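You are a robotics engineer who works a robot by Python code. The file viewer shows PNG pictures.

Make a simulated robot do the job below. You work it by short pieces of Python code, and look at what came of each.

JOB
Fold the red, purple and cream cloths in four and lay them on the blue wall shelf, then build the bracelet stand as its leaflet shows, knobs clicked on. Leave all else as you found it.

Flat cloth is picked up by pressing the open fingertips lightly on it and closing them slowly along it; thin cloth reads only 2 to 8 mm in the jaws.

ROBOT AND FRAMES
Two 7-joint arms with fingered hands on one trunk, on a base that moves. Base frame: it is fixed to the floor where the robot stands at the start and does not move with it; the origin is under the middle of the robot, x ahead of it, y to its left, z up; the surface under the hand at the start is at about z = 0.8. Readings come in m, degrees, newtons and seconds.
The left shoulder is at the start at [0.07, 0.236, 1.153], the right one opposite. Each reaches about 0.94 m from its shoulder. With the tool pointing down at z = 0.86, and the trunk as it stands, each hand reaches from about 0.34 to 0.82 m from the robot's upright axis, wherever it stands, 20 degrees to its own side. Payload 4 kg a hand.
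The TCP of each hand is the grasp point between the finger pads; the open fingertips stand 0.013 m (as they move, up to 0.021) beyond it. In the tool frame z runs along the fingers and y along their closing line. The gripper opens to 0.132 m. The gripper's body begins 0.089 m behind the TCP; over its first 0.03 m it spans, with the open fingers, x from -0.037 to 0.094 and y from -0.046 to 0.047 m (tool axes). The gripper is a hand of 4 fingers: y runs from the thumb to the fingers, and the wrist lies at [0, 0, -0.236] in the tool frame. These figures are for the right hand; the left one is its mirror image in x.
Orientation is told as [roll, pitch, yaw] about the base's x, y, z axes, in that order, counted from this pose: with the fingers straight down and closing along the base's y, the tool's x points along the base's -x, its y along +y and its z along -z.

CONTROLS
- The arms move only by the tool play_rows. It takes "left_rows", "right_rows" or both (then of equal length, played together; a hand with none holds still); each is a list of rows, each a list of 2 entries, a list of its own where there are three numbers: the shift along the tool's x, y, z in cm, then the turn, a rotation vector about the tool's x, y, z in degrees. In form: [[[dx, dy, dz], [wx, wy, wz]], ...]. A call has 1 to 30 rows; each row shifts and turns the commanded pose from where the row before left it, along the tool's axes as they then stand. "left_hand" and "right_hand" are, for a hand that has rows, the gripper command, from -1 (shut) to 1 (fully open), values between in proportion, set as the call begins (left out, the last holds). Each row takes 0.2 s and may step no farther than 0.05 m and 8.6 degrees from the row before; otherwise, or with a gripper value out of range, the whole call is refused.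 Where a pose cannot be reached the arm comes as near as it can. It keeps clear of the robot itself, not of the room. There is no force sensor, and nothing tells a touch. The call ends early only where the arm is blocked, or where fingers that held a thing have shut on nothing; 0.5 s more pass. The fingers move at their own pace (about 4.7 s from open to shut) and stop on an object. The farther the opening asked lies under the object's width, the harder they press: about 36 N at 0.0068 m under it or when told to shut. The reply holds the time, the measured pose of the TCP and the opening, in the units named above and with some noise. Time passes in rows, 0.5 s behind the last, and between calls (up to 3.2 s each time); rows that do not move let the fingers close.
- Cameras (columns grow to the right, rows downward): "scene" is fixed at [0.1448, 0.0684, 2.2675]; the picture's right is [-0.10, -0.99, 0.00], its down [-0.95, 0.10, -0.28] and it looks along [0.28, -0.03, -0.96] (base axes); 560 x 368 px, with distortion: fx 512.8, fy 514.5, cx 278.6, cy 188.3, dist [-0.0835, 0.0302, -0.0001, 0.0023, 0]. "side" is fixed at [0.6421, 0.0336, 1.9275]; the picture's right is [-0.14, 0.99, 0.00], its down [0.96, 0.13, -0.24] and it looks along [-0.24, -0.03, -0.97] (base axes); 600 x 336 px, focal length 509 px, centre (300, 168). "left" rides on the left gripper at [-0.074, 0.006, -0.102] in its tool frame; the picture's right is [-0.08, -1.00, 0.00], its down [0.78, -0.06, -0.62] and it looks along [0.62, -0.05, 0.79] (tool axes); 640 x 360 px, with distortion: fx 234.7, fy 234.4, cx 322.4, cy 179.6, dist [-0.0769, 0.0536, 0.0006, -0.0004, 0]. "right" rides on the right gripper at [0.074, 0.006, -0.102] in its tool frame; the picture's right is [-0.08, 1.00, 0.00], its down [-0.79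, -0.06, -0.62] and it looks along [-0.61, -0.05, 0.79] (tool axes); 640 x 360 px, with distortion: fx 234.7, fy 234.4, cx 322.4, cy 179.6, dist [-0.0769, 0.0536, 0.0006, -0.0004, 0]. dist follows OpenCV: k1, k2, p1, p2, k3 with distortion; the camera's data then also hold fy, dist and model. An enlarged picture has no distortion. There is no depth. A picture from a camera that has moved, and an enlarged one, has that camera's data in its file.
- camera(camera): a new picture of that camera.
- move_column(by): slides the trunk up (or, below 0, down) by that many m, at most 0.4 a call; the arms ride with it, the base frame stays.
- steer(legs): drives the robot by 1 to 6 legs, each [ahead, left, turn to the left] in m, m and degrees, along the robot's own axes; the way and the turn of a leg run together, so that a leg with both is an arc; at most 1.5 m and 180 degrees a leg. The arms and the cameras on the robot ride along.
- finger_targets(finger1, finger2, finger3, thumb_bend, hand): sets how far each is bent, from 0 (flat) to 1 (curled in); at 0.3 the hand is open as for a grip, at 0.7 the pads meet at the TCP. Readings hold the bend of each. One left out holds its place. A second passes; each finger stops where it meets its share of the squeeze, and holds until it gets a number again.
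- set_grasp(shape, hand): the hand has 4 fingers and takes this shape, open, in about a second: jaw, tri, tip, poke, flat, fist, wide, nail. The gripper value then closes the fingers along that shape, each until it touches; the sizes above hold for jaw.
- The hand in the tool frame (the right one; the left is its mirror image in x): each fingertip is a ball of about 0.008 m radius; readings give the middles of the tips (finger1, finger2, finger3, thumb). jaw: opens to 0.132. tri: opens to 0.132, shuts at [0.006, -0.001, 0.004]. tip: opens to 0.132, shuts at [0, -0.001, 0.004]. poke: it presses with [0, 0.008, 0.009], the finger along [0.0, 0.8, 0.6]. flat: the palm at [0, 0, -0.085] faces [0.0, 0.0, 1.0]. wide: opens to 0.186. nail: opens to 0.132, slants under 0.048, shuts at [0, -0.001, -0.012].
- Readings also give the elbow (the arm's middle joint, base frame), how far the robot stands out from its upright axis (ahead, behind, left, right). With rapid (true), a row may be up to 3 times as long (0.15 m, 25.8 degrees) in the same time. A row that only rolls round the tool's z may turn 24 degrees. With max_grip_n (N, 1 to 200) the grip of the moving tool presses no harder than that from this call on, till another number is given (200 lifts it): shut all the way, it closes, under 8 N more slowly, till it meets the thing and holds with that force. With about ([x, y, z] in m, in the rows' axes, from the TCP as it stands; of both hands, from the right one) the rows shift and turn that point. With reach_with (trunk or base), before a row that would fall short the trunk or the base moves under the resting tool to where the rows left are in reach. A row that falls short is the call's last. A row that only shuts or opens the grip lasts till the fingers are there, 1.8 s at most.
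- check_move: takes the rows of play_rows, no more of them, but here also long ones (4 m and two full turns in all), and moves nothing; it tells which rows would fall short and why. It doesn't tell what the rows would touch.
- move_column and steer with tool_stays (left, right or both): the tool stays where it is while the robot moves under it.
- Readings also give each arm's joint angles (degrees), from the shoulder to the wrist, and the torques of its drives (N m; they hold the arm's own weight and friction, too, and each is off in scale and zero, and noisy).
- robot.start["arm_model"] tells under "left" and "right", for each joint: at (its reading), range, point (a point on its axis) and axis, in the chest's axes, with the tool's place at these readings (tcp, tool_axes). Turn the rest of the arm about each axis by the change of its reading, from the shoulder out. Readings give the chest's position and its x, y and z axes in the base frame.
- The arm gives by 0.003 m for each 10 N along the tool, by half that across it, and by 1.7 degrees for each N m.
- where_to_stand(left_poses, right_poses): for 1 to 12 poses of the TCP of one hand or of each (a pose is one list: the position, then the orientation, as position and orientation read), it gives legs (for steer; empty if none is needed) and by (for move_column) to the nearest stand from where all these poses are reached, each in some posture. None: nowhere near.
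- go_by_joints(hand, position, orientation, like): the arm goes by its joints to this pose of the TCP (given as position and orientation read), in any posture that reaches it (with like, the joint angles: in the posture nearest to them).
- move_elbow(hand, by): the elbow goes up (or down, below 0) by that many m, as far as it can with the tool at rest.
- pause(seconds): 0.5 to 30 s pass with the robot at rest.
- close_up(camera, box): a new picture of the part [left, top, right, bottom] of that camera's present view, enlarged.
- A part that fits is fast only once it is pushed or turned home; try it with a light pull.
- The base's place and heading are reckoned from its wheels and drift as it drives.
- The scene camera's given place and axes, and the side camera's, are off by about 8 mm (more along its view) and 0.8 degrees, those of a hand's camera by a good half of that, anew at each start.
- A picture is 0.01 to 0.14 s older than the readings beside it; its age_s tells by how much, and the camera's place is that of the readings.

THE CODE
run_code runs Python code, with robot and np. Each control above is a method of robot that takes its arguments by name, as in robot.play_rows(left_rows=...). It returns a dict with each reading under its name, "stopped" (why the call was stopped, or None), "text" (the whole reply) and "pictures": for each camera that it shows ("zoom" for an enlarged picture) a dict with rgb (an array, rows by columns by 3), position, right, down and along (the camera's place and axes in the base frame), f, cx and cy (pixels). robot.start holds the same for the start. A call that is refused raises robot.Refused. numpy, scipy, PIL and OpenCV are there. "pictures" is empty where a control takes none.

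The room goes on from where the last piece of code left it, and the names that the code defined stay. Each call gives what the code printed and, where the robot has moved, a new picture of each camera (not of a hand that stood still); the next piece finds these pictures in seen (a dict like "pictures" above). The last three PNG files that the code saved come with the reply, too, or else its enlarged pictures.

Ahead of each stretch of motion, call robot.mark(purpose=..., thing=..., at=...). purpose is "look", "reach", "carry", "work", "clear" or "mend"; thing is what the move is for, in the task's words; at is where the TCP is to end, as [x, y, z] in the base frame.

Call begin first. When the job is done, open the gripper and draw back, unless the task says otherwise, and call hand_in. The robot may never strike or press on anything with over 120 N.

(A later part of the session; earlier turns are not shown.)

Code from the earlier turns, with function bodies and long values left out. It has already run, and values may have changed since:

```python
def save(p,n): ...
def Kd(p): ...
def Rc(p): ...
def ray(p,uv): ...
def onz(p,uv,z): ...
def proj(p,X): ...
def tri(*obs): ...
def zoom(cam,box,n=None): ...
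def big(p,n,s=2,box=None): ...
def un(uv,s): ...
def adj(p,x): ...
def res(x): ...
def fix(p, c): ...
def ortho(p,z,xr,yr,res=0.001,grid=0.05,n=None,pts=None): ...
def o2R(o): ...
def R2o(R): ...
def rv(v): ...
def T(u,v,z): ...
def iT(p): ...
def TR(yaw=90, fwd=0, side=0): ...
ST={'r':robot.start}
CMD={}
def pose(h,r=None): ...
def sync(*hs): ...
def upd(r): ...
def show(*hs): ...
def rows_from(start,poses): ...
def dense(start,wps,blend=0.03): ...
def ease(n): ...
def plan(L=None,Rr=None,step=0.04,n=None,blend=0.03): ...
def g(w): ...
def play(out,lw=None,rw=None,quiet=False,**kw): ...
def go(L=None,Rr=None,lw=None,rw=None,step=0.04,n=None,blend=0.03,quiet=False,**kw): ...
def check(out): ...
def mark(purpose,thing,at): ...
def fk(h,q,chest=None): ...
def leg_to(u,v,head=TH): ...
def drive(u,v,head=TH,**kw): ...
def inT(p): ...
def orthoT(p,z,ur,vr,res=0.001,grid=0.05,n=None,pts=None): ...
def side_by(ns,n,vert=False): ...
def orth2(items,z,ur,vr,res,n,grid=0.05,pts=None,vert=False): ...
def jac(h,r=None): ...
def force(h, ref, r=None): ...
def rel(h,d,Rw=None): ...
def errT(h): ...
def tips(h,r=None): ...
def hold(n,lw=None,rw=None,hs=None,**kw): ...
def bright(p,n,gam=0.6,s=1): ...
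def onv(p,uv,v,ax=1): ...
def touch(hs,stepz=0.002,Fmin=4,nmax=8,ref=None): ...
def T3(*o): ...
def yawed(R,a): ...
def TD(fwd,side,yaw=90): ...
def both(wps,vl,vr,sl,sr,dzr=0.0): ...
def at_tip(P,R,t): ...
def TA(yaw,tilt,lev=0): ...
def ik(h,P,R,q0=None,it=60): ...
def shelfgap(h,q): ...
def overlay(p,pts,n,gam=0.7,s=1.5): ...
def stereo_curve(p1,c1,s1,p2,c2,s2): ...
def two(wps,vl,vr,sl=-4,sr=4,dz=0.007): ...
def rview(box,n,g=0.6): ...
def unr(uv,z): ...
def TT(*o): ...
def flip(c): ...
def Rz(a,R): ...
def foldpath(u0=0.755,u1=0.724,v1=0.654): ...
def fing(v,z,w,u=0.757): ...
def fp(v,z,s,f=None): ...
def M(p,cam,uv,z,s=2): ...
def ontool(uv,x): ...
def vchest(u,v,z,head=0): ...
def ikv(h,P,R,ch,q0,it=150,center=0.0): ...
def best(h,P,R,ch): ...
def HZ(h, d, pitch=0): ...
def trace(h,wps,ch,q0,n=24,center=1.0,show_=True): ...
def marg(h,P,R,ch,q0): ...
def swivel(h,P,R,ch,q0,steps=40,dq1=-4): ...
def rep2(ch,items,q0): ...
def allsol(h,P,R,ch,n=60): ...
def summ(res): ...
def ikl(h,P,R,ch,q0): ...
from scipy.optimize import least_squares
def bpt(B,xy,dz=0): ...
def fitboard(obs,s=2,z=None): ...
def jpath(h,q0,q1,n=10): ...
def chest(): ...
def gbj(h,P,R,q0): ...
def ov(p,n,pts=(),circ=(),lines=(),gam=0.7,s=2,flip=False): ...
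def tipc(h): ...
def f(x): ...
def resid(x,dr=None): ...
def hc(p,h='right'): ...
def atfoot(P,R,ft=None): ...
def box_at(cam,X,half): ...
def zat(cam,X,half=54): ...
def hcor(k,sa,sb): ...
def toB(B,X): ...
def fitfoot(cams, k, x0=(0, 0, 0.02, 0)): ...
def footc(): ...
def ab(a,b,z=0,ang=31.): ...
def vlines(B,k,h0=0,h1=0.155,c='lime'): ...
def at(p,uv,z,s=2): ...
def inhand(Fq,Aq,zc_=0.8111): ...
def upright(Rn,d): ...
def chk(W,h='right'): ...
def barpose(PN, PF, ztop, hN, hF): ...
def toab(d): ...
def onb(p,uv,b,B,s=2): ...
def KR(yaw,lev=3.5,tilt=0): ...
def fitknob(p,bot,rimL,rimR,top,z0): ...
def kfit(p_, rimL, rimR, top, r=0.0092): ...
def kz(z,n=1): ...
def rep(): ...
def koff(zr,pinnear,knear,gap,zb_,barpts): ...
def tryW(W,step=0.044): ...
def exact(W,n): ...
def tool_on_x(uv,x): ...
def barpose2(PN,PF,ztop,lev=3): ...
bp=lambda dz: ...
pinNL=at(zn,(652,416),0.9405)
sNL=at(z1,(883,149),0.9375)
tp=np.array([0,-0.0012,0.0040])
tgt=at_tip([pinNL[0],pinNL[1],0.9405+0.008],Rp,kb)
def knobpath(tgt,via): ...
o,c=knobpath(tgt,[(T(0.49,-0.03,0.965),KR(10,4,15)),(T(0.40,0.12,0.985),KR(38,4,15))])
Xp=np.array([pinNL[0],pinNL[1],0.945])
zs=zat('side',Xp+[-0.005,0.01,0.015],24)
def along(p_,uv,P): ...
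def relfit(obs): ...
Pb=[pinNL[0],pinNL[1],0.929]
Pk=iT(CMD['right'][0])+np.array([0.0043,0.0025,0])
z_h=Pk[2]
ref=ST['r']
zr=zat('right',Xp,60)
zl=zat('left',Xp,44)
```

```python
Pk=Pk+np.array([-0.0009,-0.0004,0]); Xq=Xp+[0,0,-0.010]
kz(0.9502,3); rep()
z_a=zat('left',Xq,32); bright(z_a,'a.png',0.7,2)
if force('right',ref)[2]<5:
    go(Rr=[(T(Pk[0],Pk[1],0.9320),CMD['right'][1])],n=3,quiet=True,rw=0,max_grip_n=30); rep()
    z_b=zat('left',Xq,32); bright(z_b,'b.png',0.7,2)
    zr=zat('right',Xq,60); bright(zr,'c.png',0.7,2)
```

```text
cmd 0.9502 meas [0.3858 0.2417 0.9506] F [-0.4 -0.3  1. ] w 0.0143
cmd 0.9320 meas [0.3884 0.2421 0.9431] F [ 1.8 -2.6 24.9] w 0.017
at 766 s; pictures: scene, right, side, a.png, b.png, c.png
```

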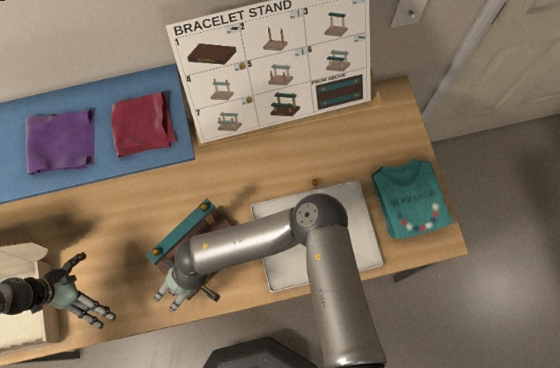

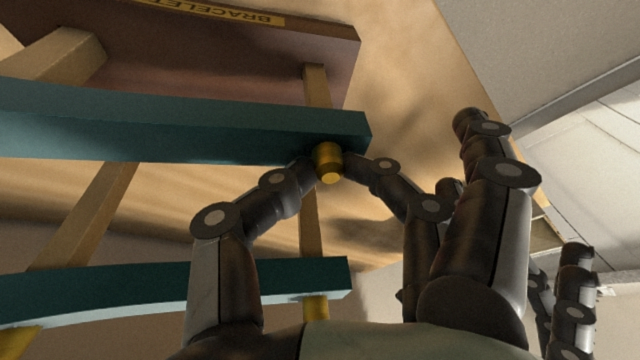

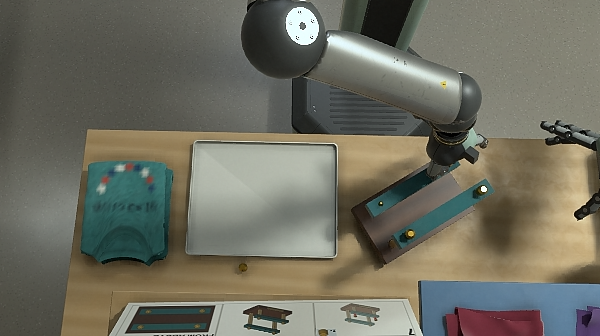

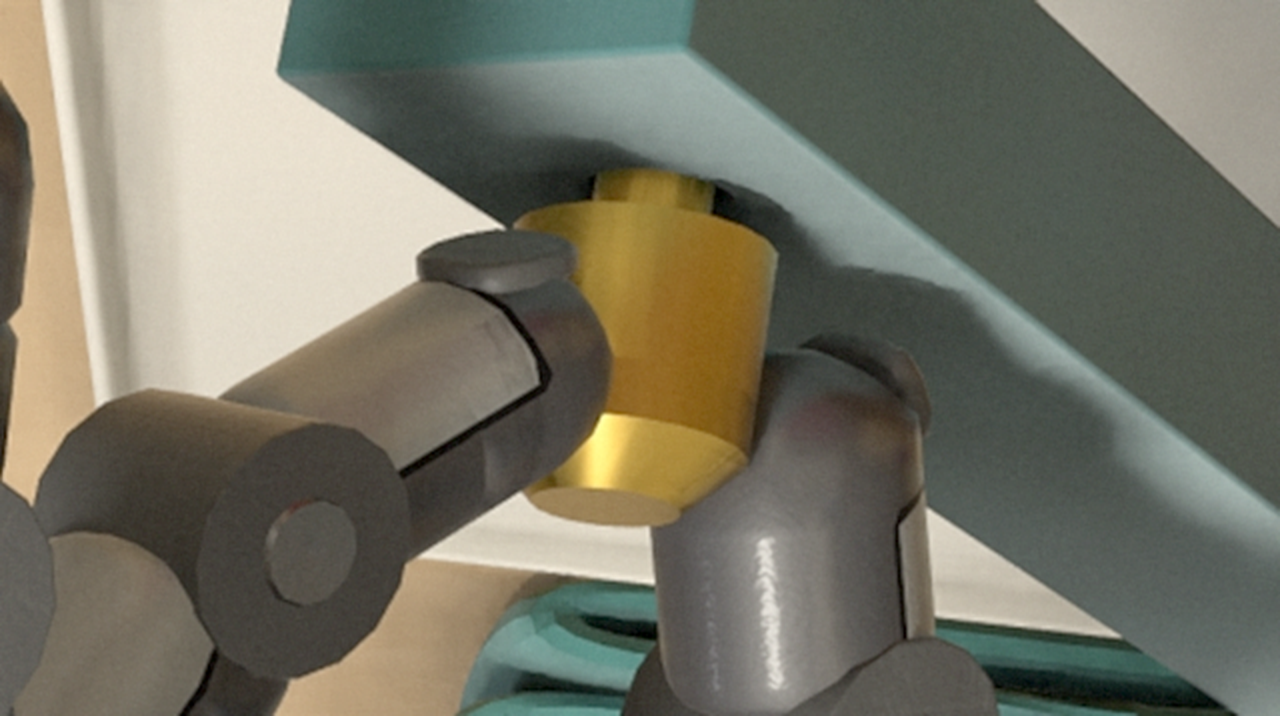

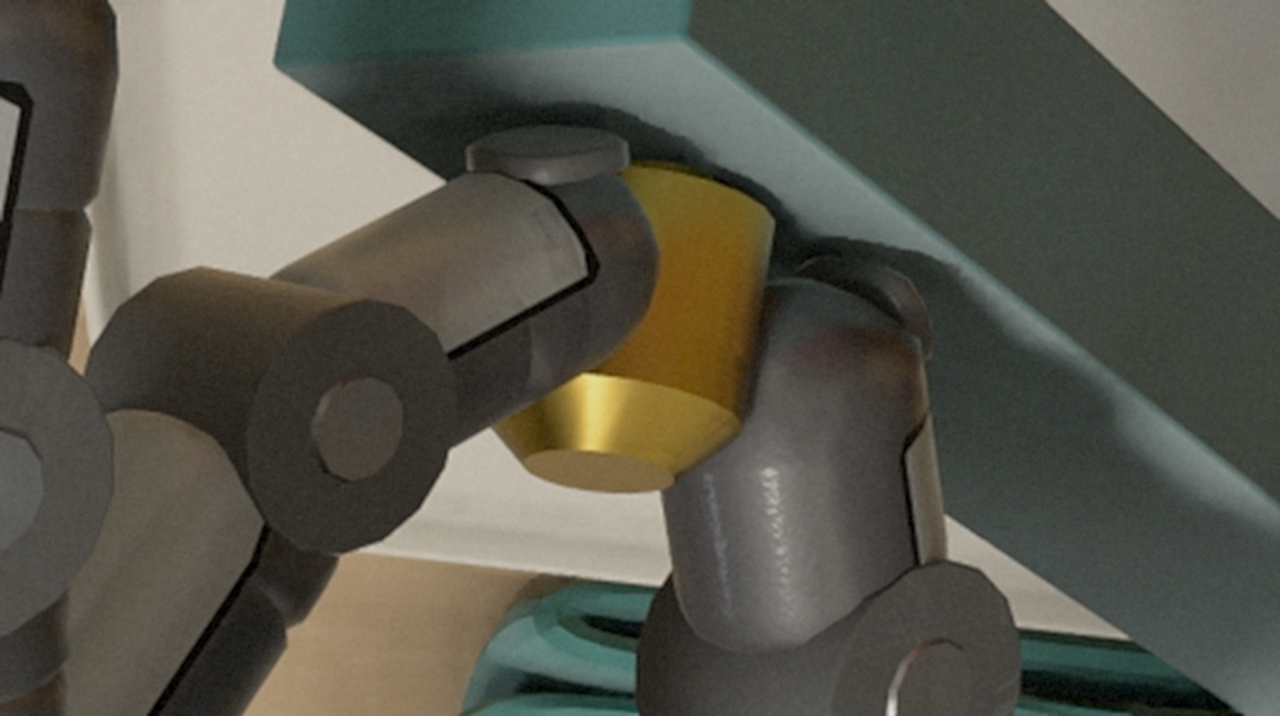

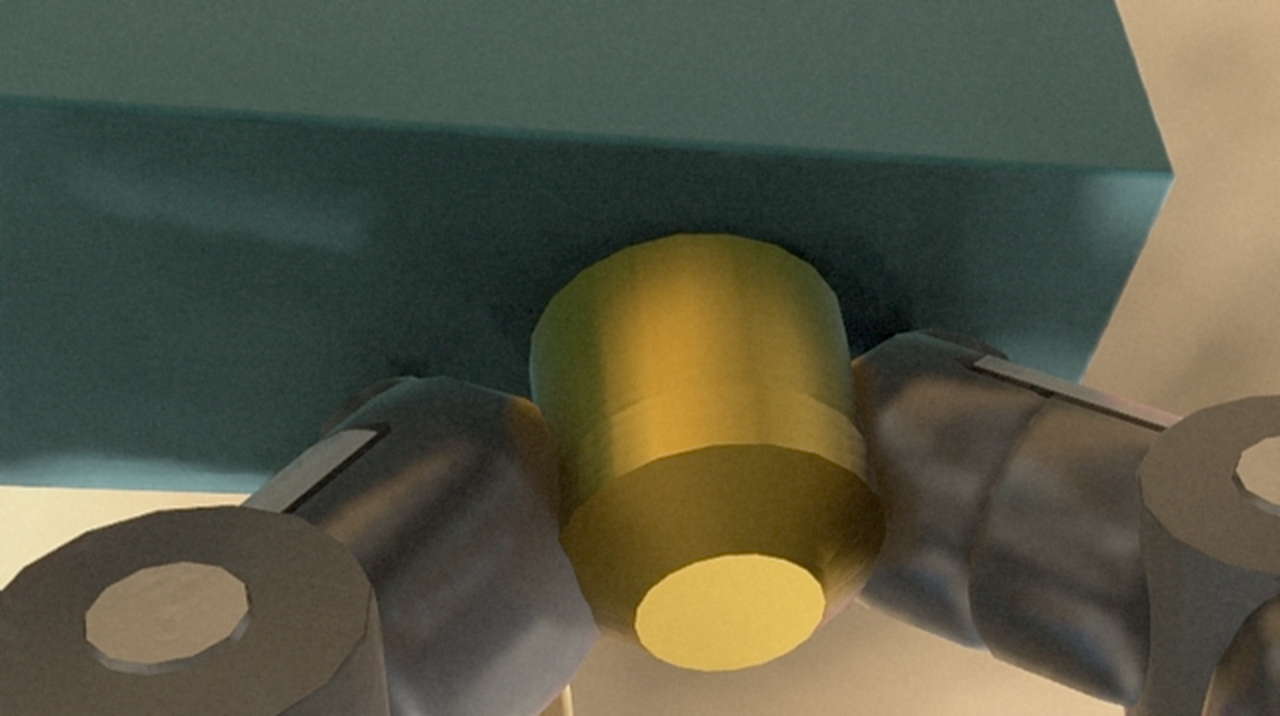

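```python
kz(0.9470,2); rep()
z_b=zat('left',Xq,32); bright(z_b,'b.png',0.7,2)
zr=zat('right',Xq,60); bright(zr,'c.png',0.7,2)
```

```text
cmd 0.9470 meas [0.3852 0.2415 0.9471] F [-0.3 -0.5  1.4] w 0.0159
at 767 s; pictures: scene, right, side, b.png, c.png
```

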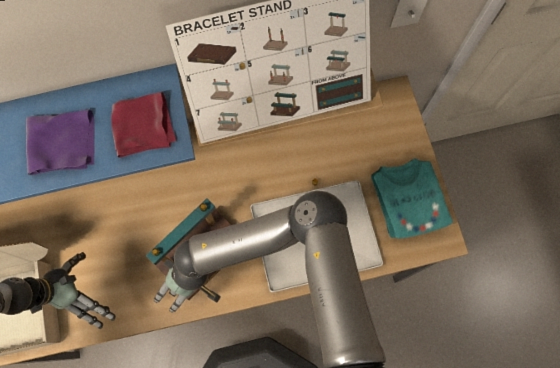

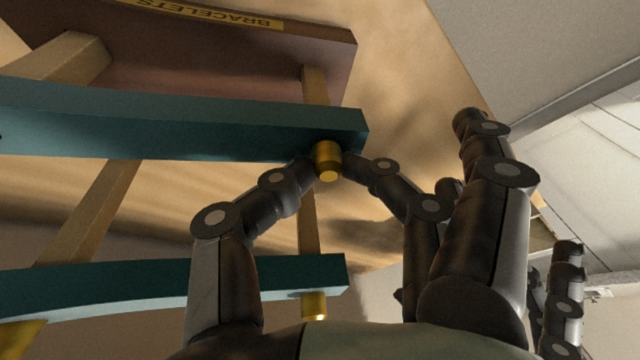

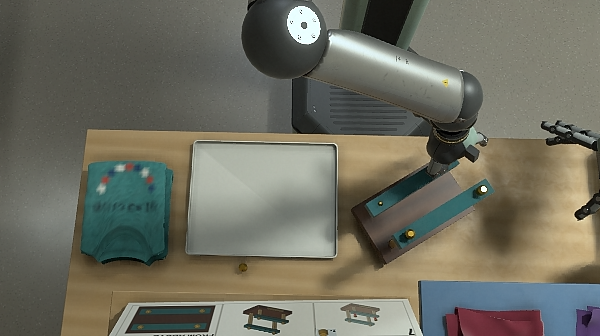

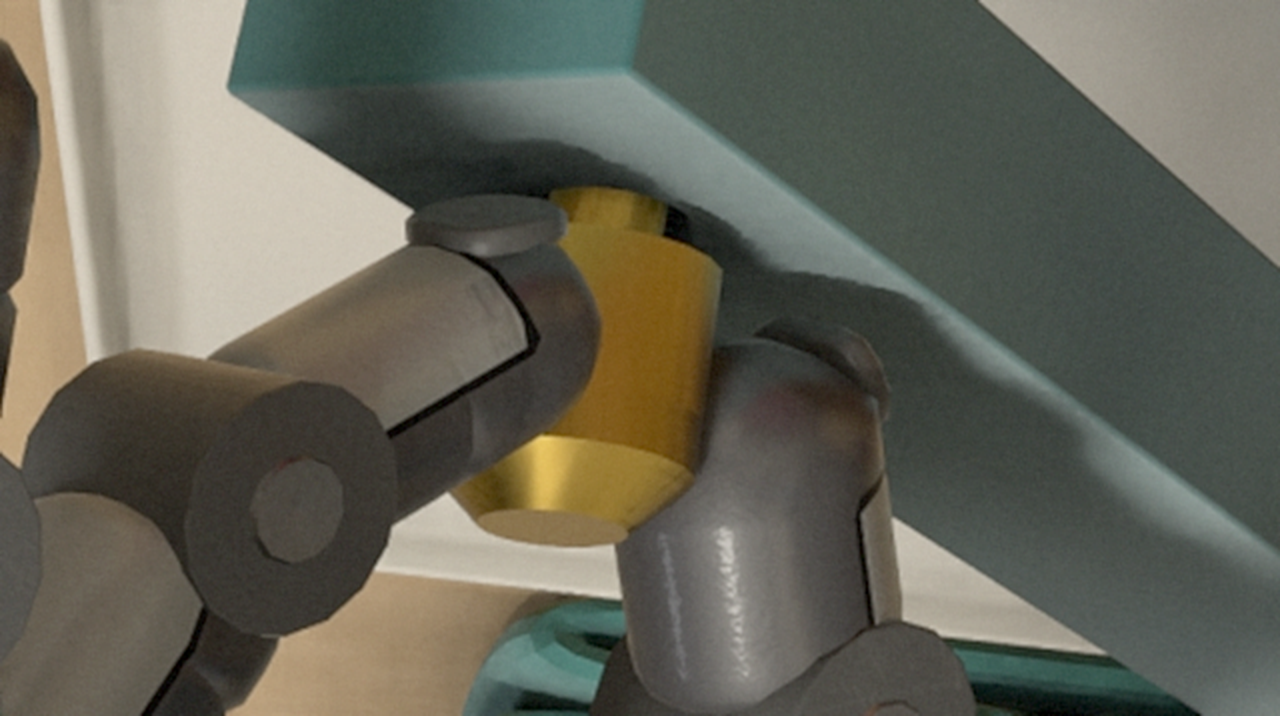

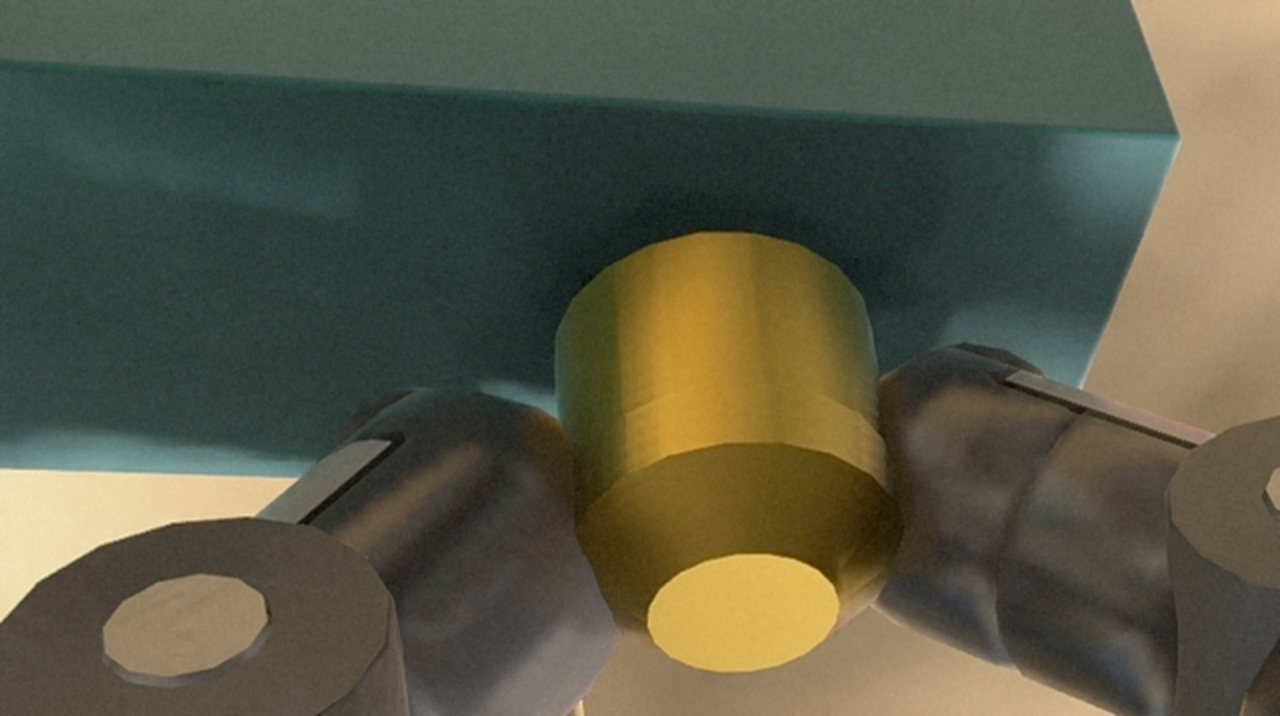

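```python
mark('mend','third knob',T(Pk[0],Pk[1],0.9525))
hold(2,rw=0.025,quiet=True)
kz(0.9525,1); rep(); print(tips('right'))
z_b=zat('left',Xq,32); bright(z_b,'b.png',0.7,2)
zr=zat('right',Xq,60); bright(zr,'c.png',0.7,2)
```

```text
cmd 0.9525 meas [0.3851 0.2414 0.9529] F [-0.4 -0.5  2.2] w 0.0262
[[0.2943 0.2931 0.9654]
 [0.371  0.2564 0.9501]
 [0.3265 0.3256 0.9768]
 [0.4011 0.2267 0.9482]]
at 769 s; pictures: scene, right, side, b.png, c.png
```

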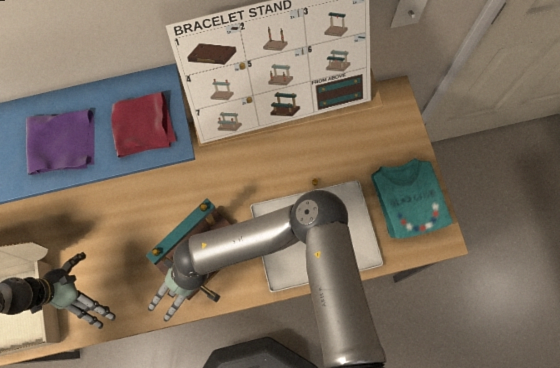

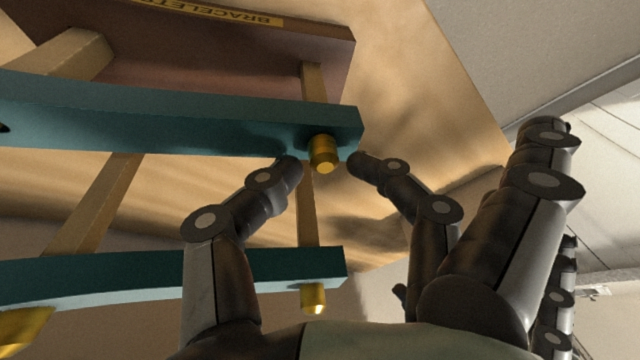

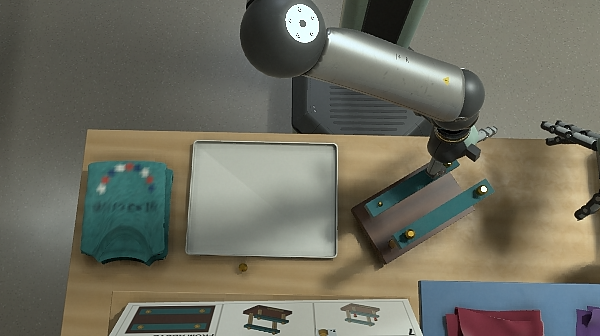

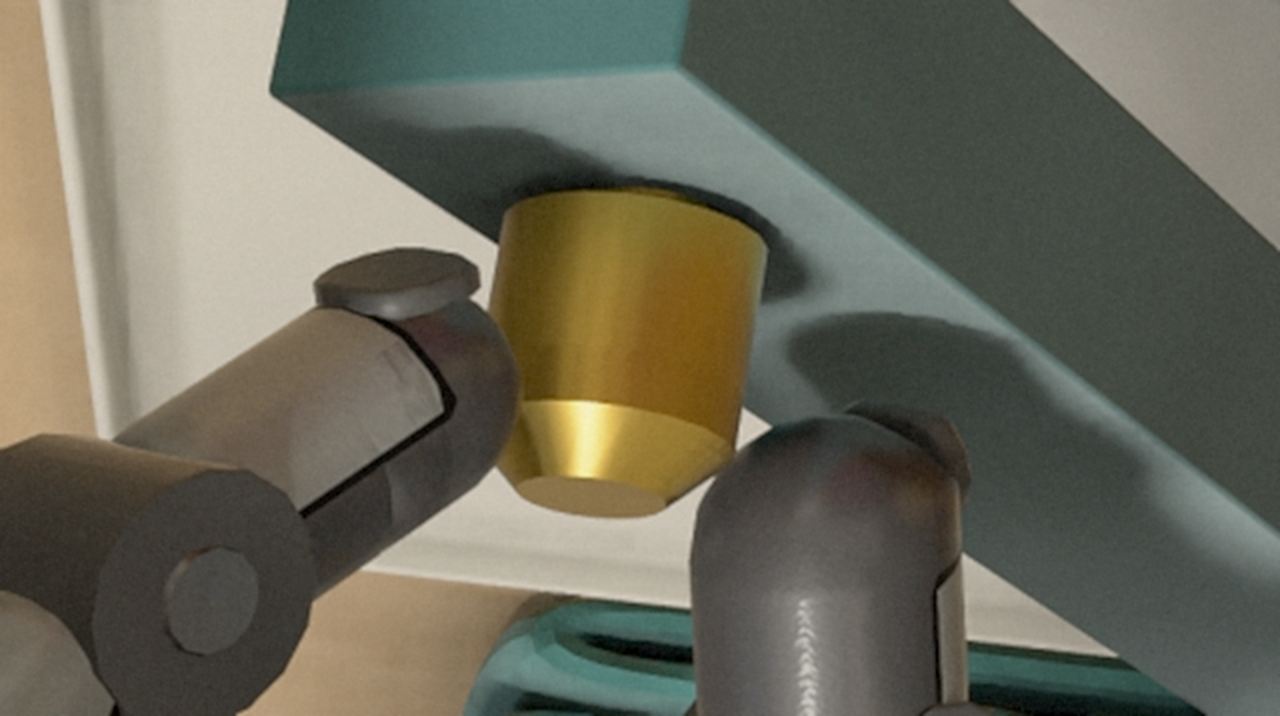

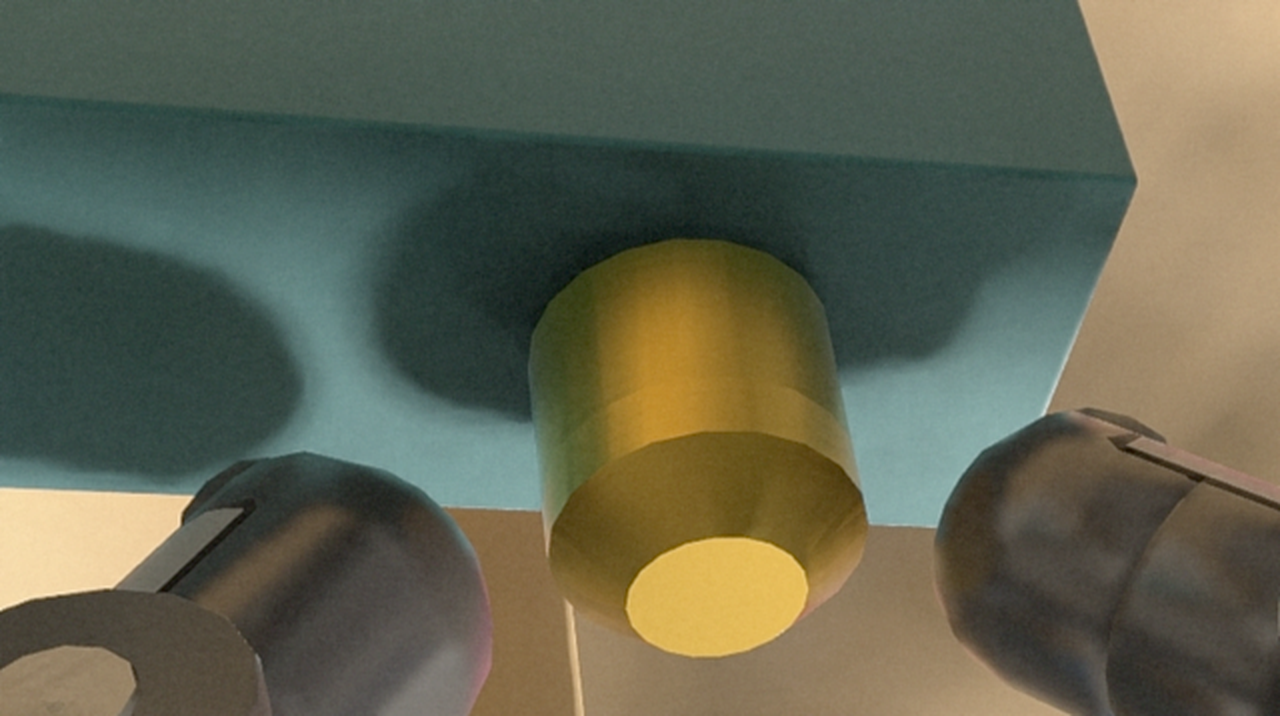

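```python
for z0 in(0.927,0.930,0.933): x=fitknob(zr,(690,239),(548,553),(868,530),(717,597),z0)
# left view: knob top centre against the two tip centres
for nm,uv in[('top',(591,497)),('finger',(420,400)),('thumb',(825,555))]:
    o_,v=ray(z_b,un(uv,2)); o_=iT(o_);v=iT(v); vv={'top':0.241,'finger':0.2564,'thumb':0.2267}[nm]; print(nm,(o_+v*(vv-o_[1])/v[1]).round(4))
```

```text
0.927 [0.3877 0.2449 0.0094 0.0156 0.0199] [-0.   0.4  0.4 -0.1 -0.7  0.1]
0.93 [0.3857 0.2428 0.0091 0.0152 0.0193] [-0.   0.4  0.4 -0.1 -0.7  0.1]
0.933 [0.3837 0.2407 0.0089 0.0148 0.0188] [-0.   0.4  0.4 -0.1 -0.7  0.1]
top [0.3808 0.241  0.9447]
finger [0.3692 0.2564 0.944 ]
thumb [0.3975 0.2267 0.9427]
at 769 s; pictures: none, as the robot has not moved
```

```python
Pk=Pk+np.array([-0.0015,-0.0003,0])
mark('work','third knob',T(Pk[0],Pk[1],0.948))
kz(0.9520,1); hold(2,rw=0,max_grip_n=40,quiet=True); rep()
z_a=zat('left',Xq,32); bright(z_a,'a.png',0.7,2)
kz(0.9375,3); rep()
z_b=zat('left',Xq,32); bright(z_b,'b.png',0.7,2)
zr=zat('right',Xq,60); bright(zr,'c.png',0.7,2)
```

```text
cmd 0.9520 meas [0.3847 0.2425 0.9558] F [0.1 1.  8.2] w 0.0138
cmd 0.9375 meas [0.3858 0.2449 0.9527] F [-0.6 -0.2 36.8] w 0.0143
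at 773 s; pictures: scene, right, side, a.png, b.png, c.png
```

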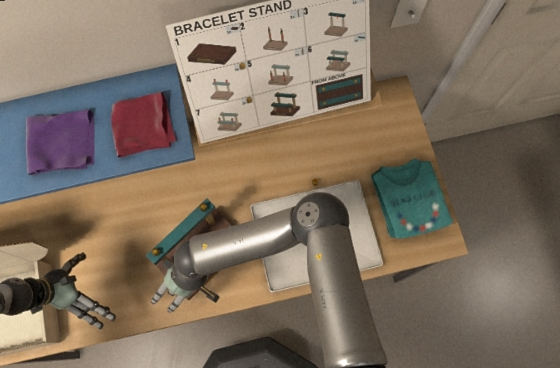

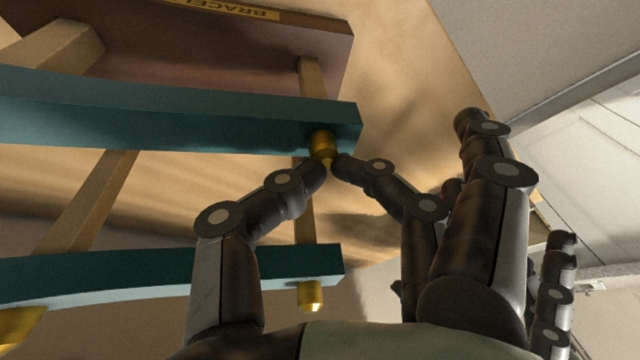

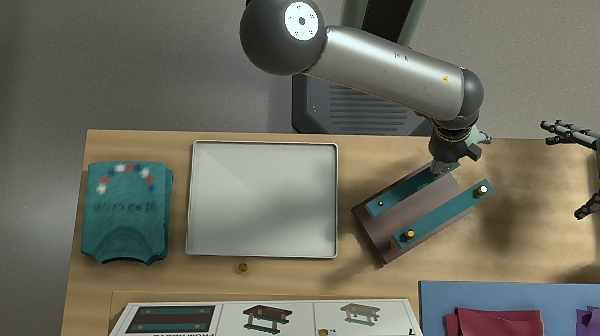

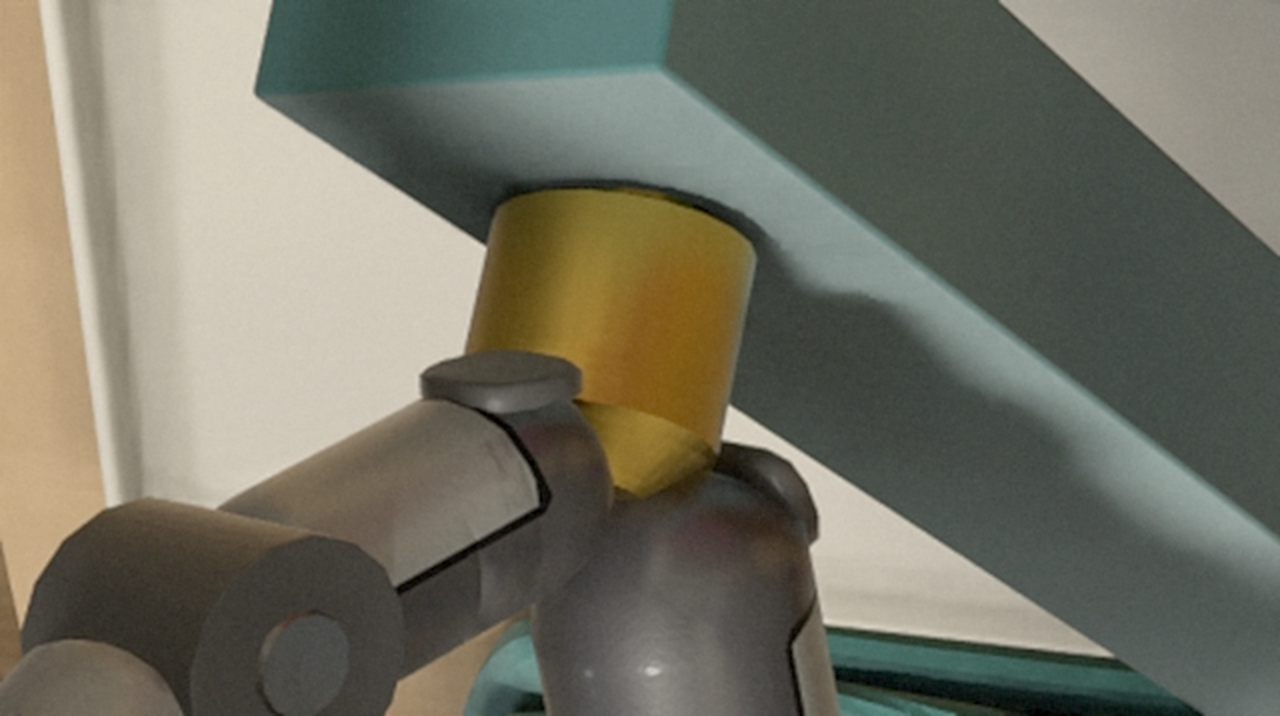

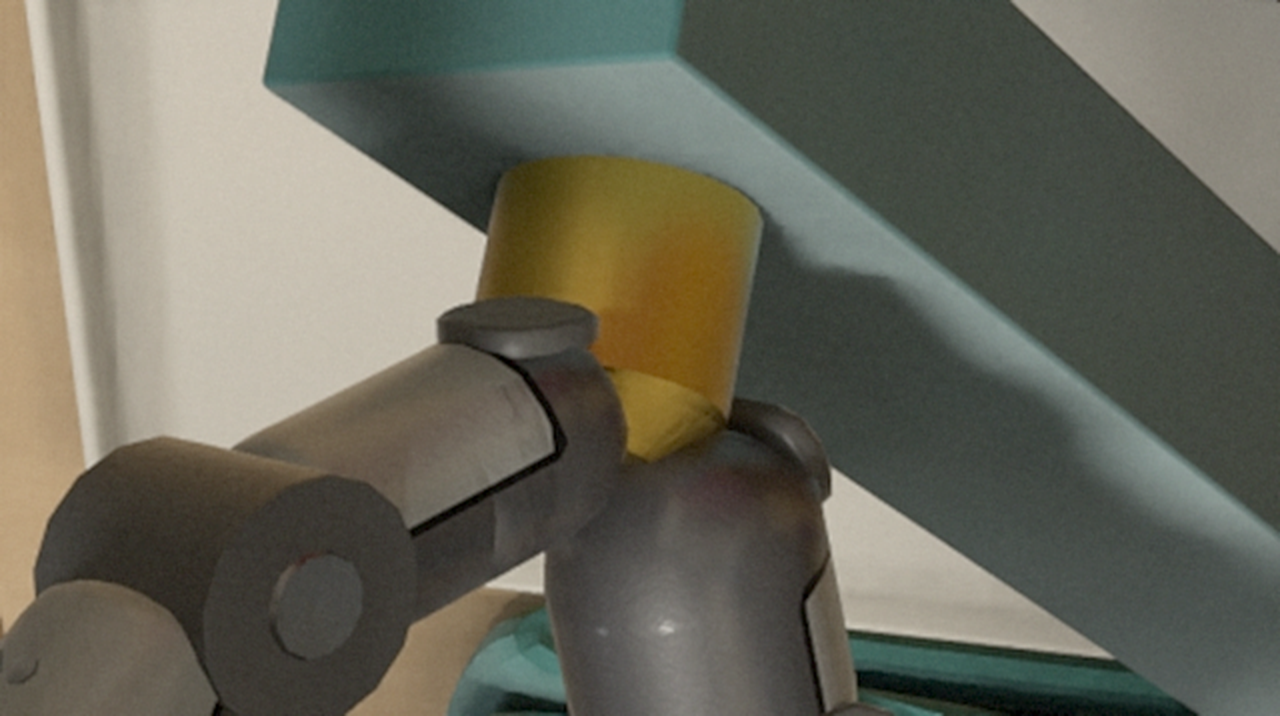

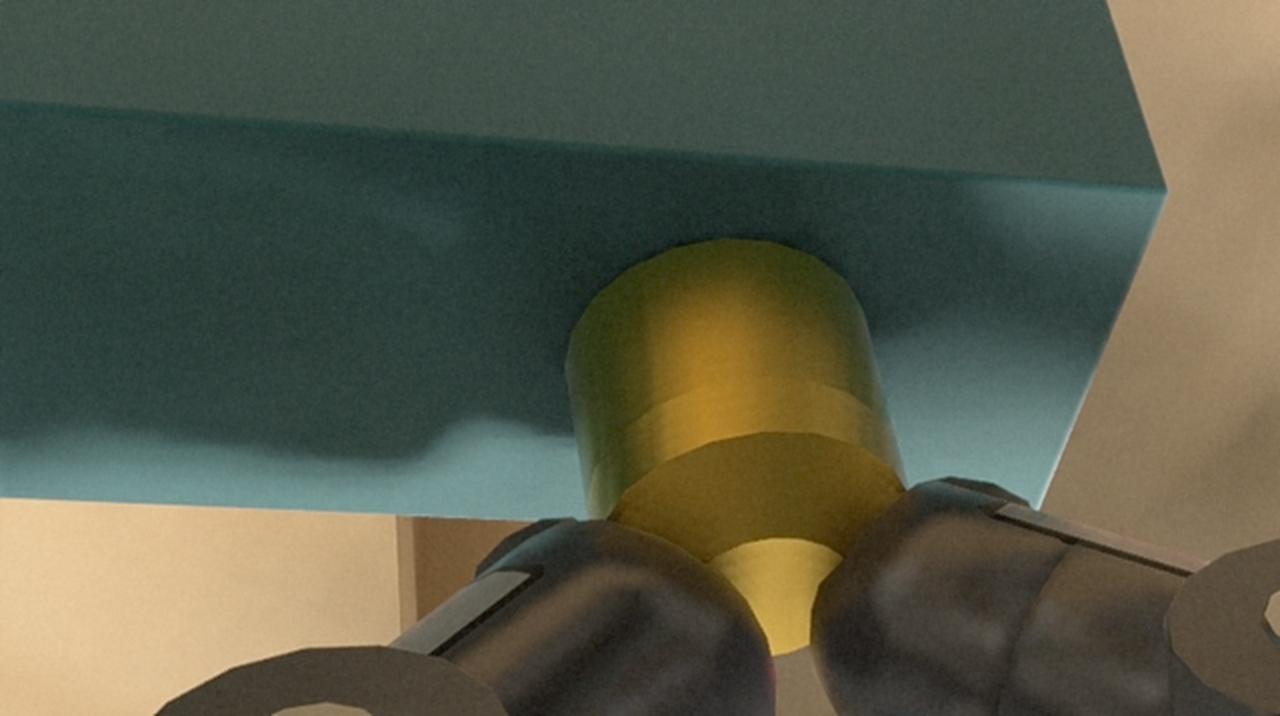

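```python
kz(0.9570,2)
hold(4,rw=0.025,quiet=True)
Pk=Pk+np.array([0.0006,0.0006,0])
kz(0.9450,2); hold(1,rw=0,max_grip_n=20,quiet=True); rep()
z_a=zat('left',Xq,32); bright(z_a,'a.png',0.7,2)
kz(0.9490,1); rep()
z_b=zat('left',Xq,32); bright(z_b,'b.png',0.7,2)
```

```text
cmd 0.9450 meas [0.3849 0.242  0.9461] F [ 0.7 -0.3  3.1] w 0.0138
cmd 0.9490 meas [0.384  0.2418 0.9488] F [ 0.4  0.4 -1.7] w 0.0135
at 779 s; pictures: scene, right, side, a.png, b.png
```

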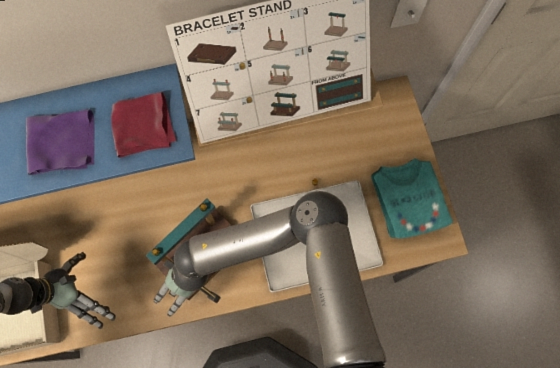

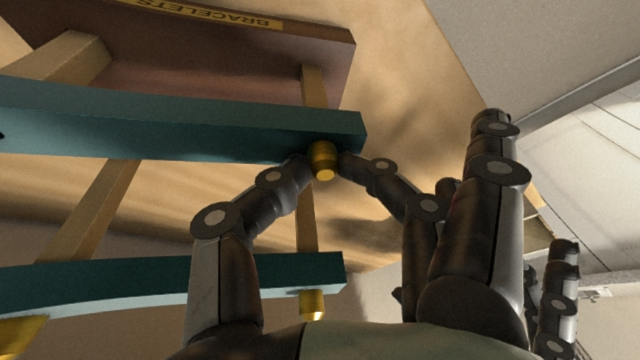

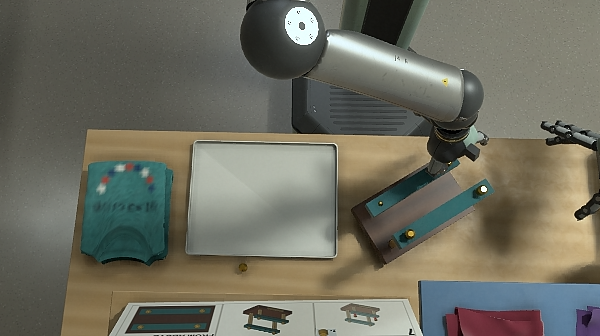

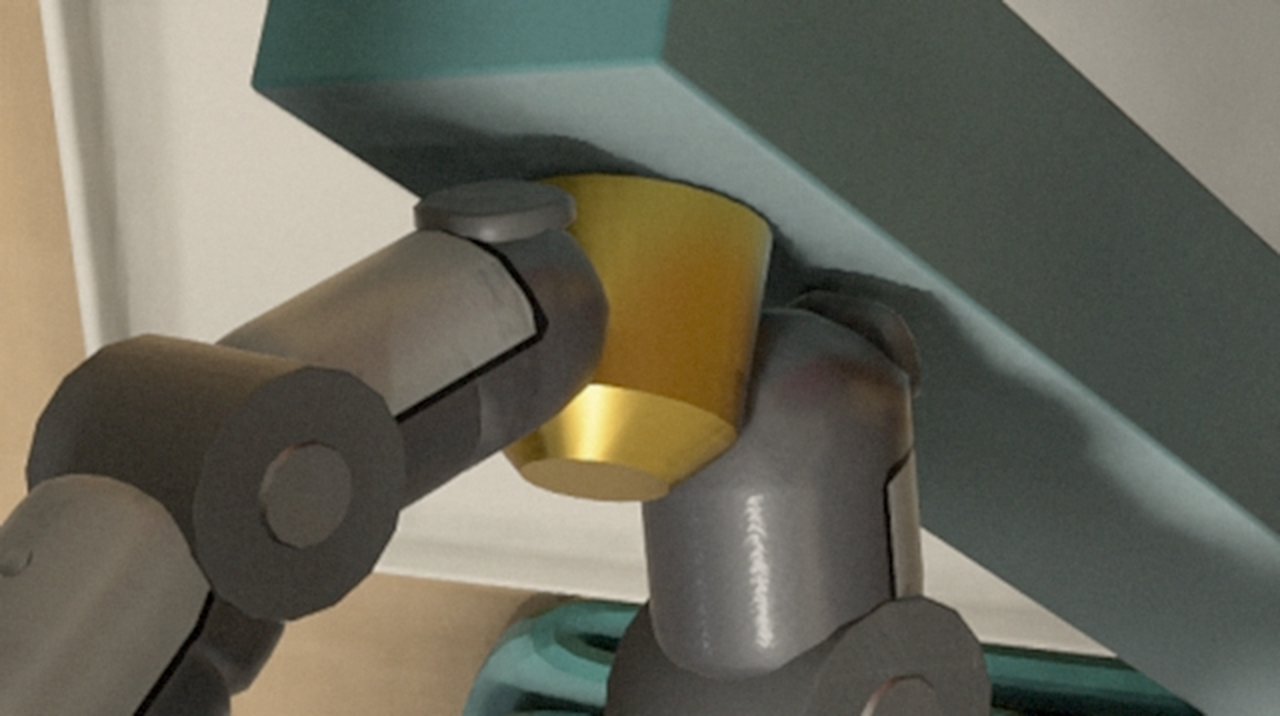

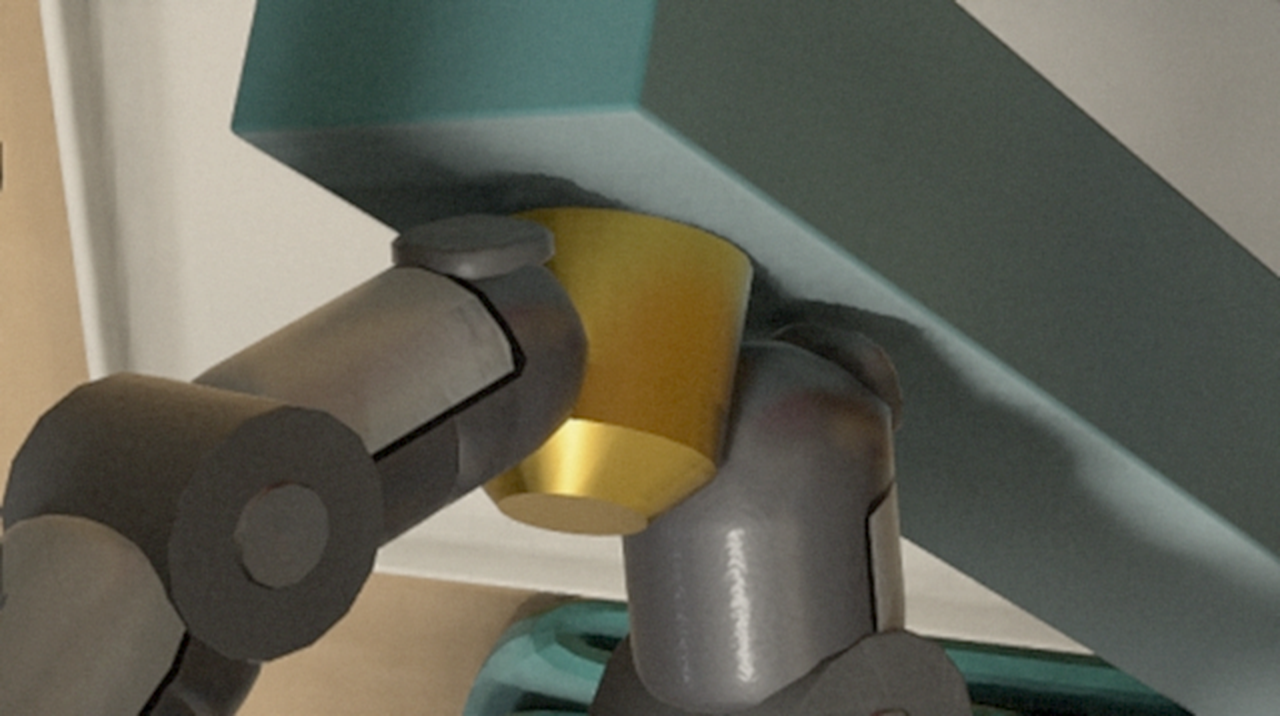

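```python
kz(0.9450,1)
mark('clear','third knob',CMD['right'][0]+[0,0,0.03])
hold(2,rw=0.028,quiet=True)
K4=np.array([0.587,-0.1778]); Rq=KR(-10,4,15)
P=at_tip([K4[0],K4[1],0.842],Rq,tp)
W=[(CMD['right'][0]+[0,0,0.032],CMD['right'][1]),(T(0.40,0.12,0.985),KR(38,4,15)),(T(0.49,-0.04,0.965),KR(10,4,15)),(P[0]+T(-0.003,0.004,0.03),Rq),P]
o=plan(Rr=W,step=0.04,blend=0.02); c=check(o)
if 'every row' in str(c):
    mark('reach','fourth knob',P[0]); play(o)
    zr=zat('right',np.array([K4[0],K4[1],0.818]),70); bright(zr,'a.png',0.7,2); print(tips('right'))
    z1=zat('side',np.array([0.42,0.185,0.93]),66); bright(z1,'b.png',0.8,2)
    z_b=zat('left',Xq,32); bright(z_b,'c.png',0.7,2)
```

```text
every row is in reach
right fingertips at the last pose, as now bent (base frame): [[0.582, -0.006, 0.856], [0.605, -0.083, 0.844], [0.626, -0.006, 0.87], [0.603, -0.131, 0.842]]
right t=784.5 uvz [ 0.586  -0.178   0.8472] err mm [-0.2 -1.3  1.3] deg [ 0.1  0.2 -0.1] w 0.0289 q [71.5, 33.5, -121.1, 52.4, -32.7, 4.4, 38.9] elb [ 0.2835 -0.2182  1.3342]
[[ 0.5767 -0.073   0.8609]
 [ 0.5911 -0.1566  0.8434]
 [ 0.6215 -0.0829  0.8696]
 [ 0.5828 -0.2022  0.8412]]
at 785 s; pictures: scene, right, side, a.png, b.png, c.png
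```

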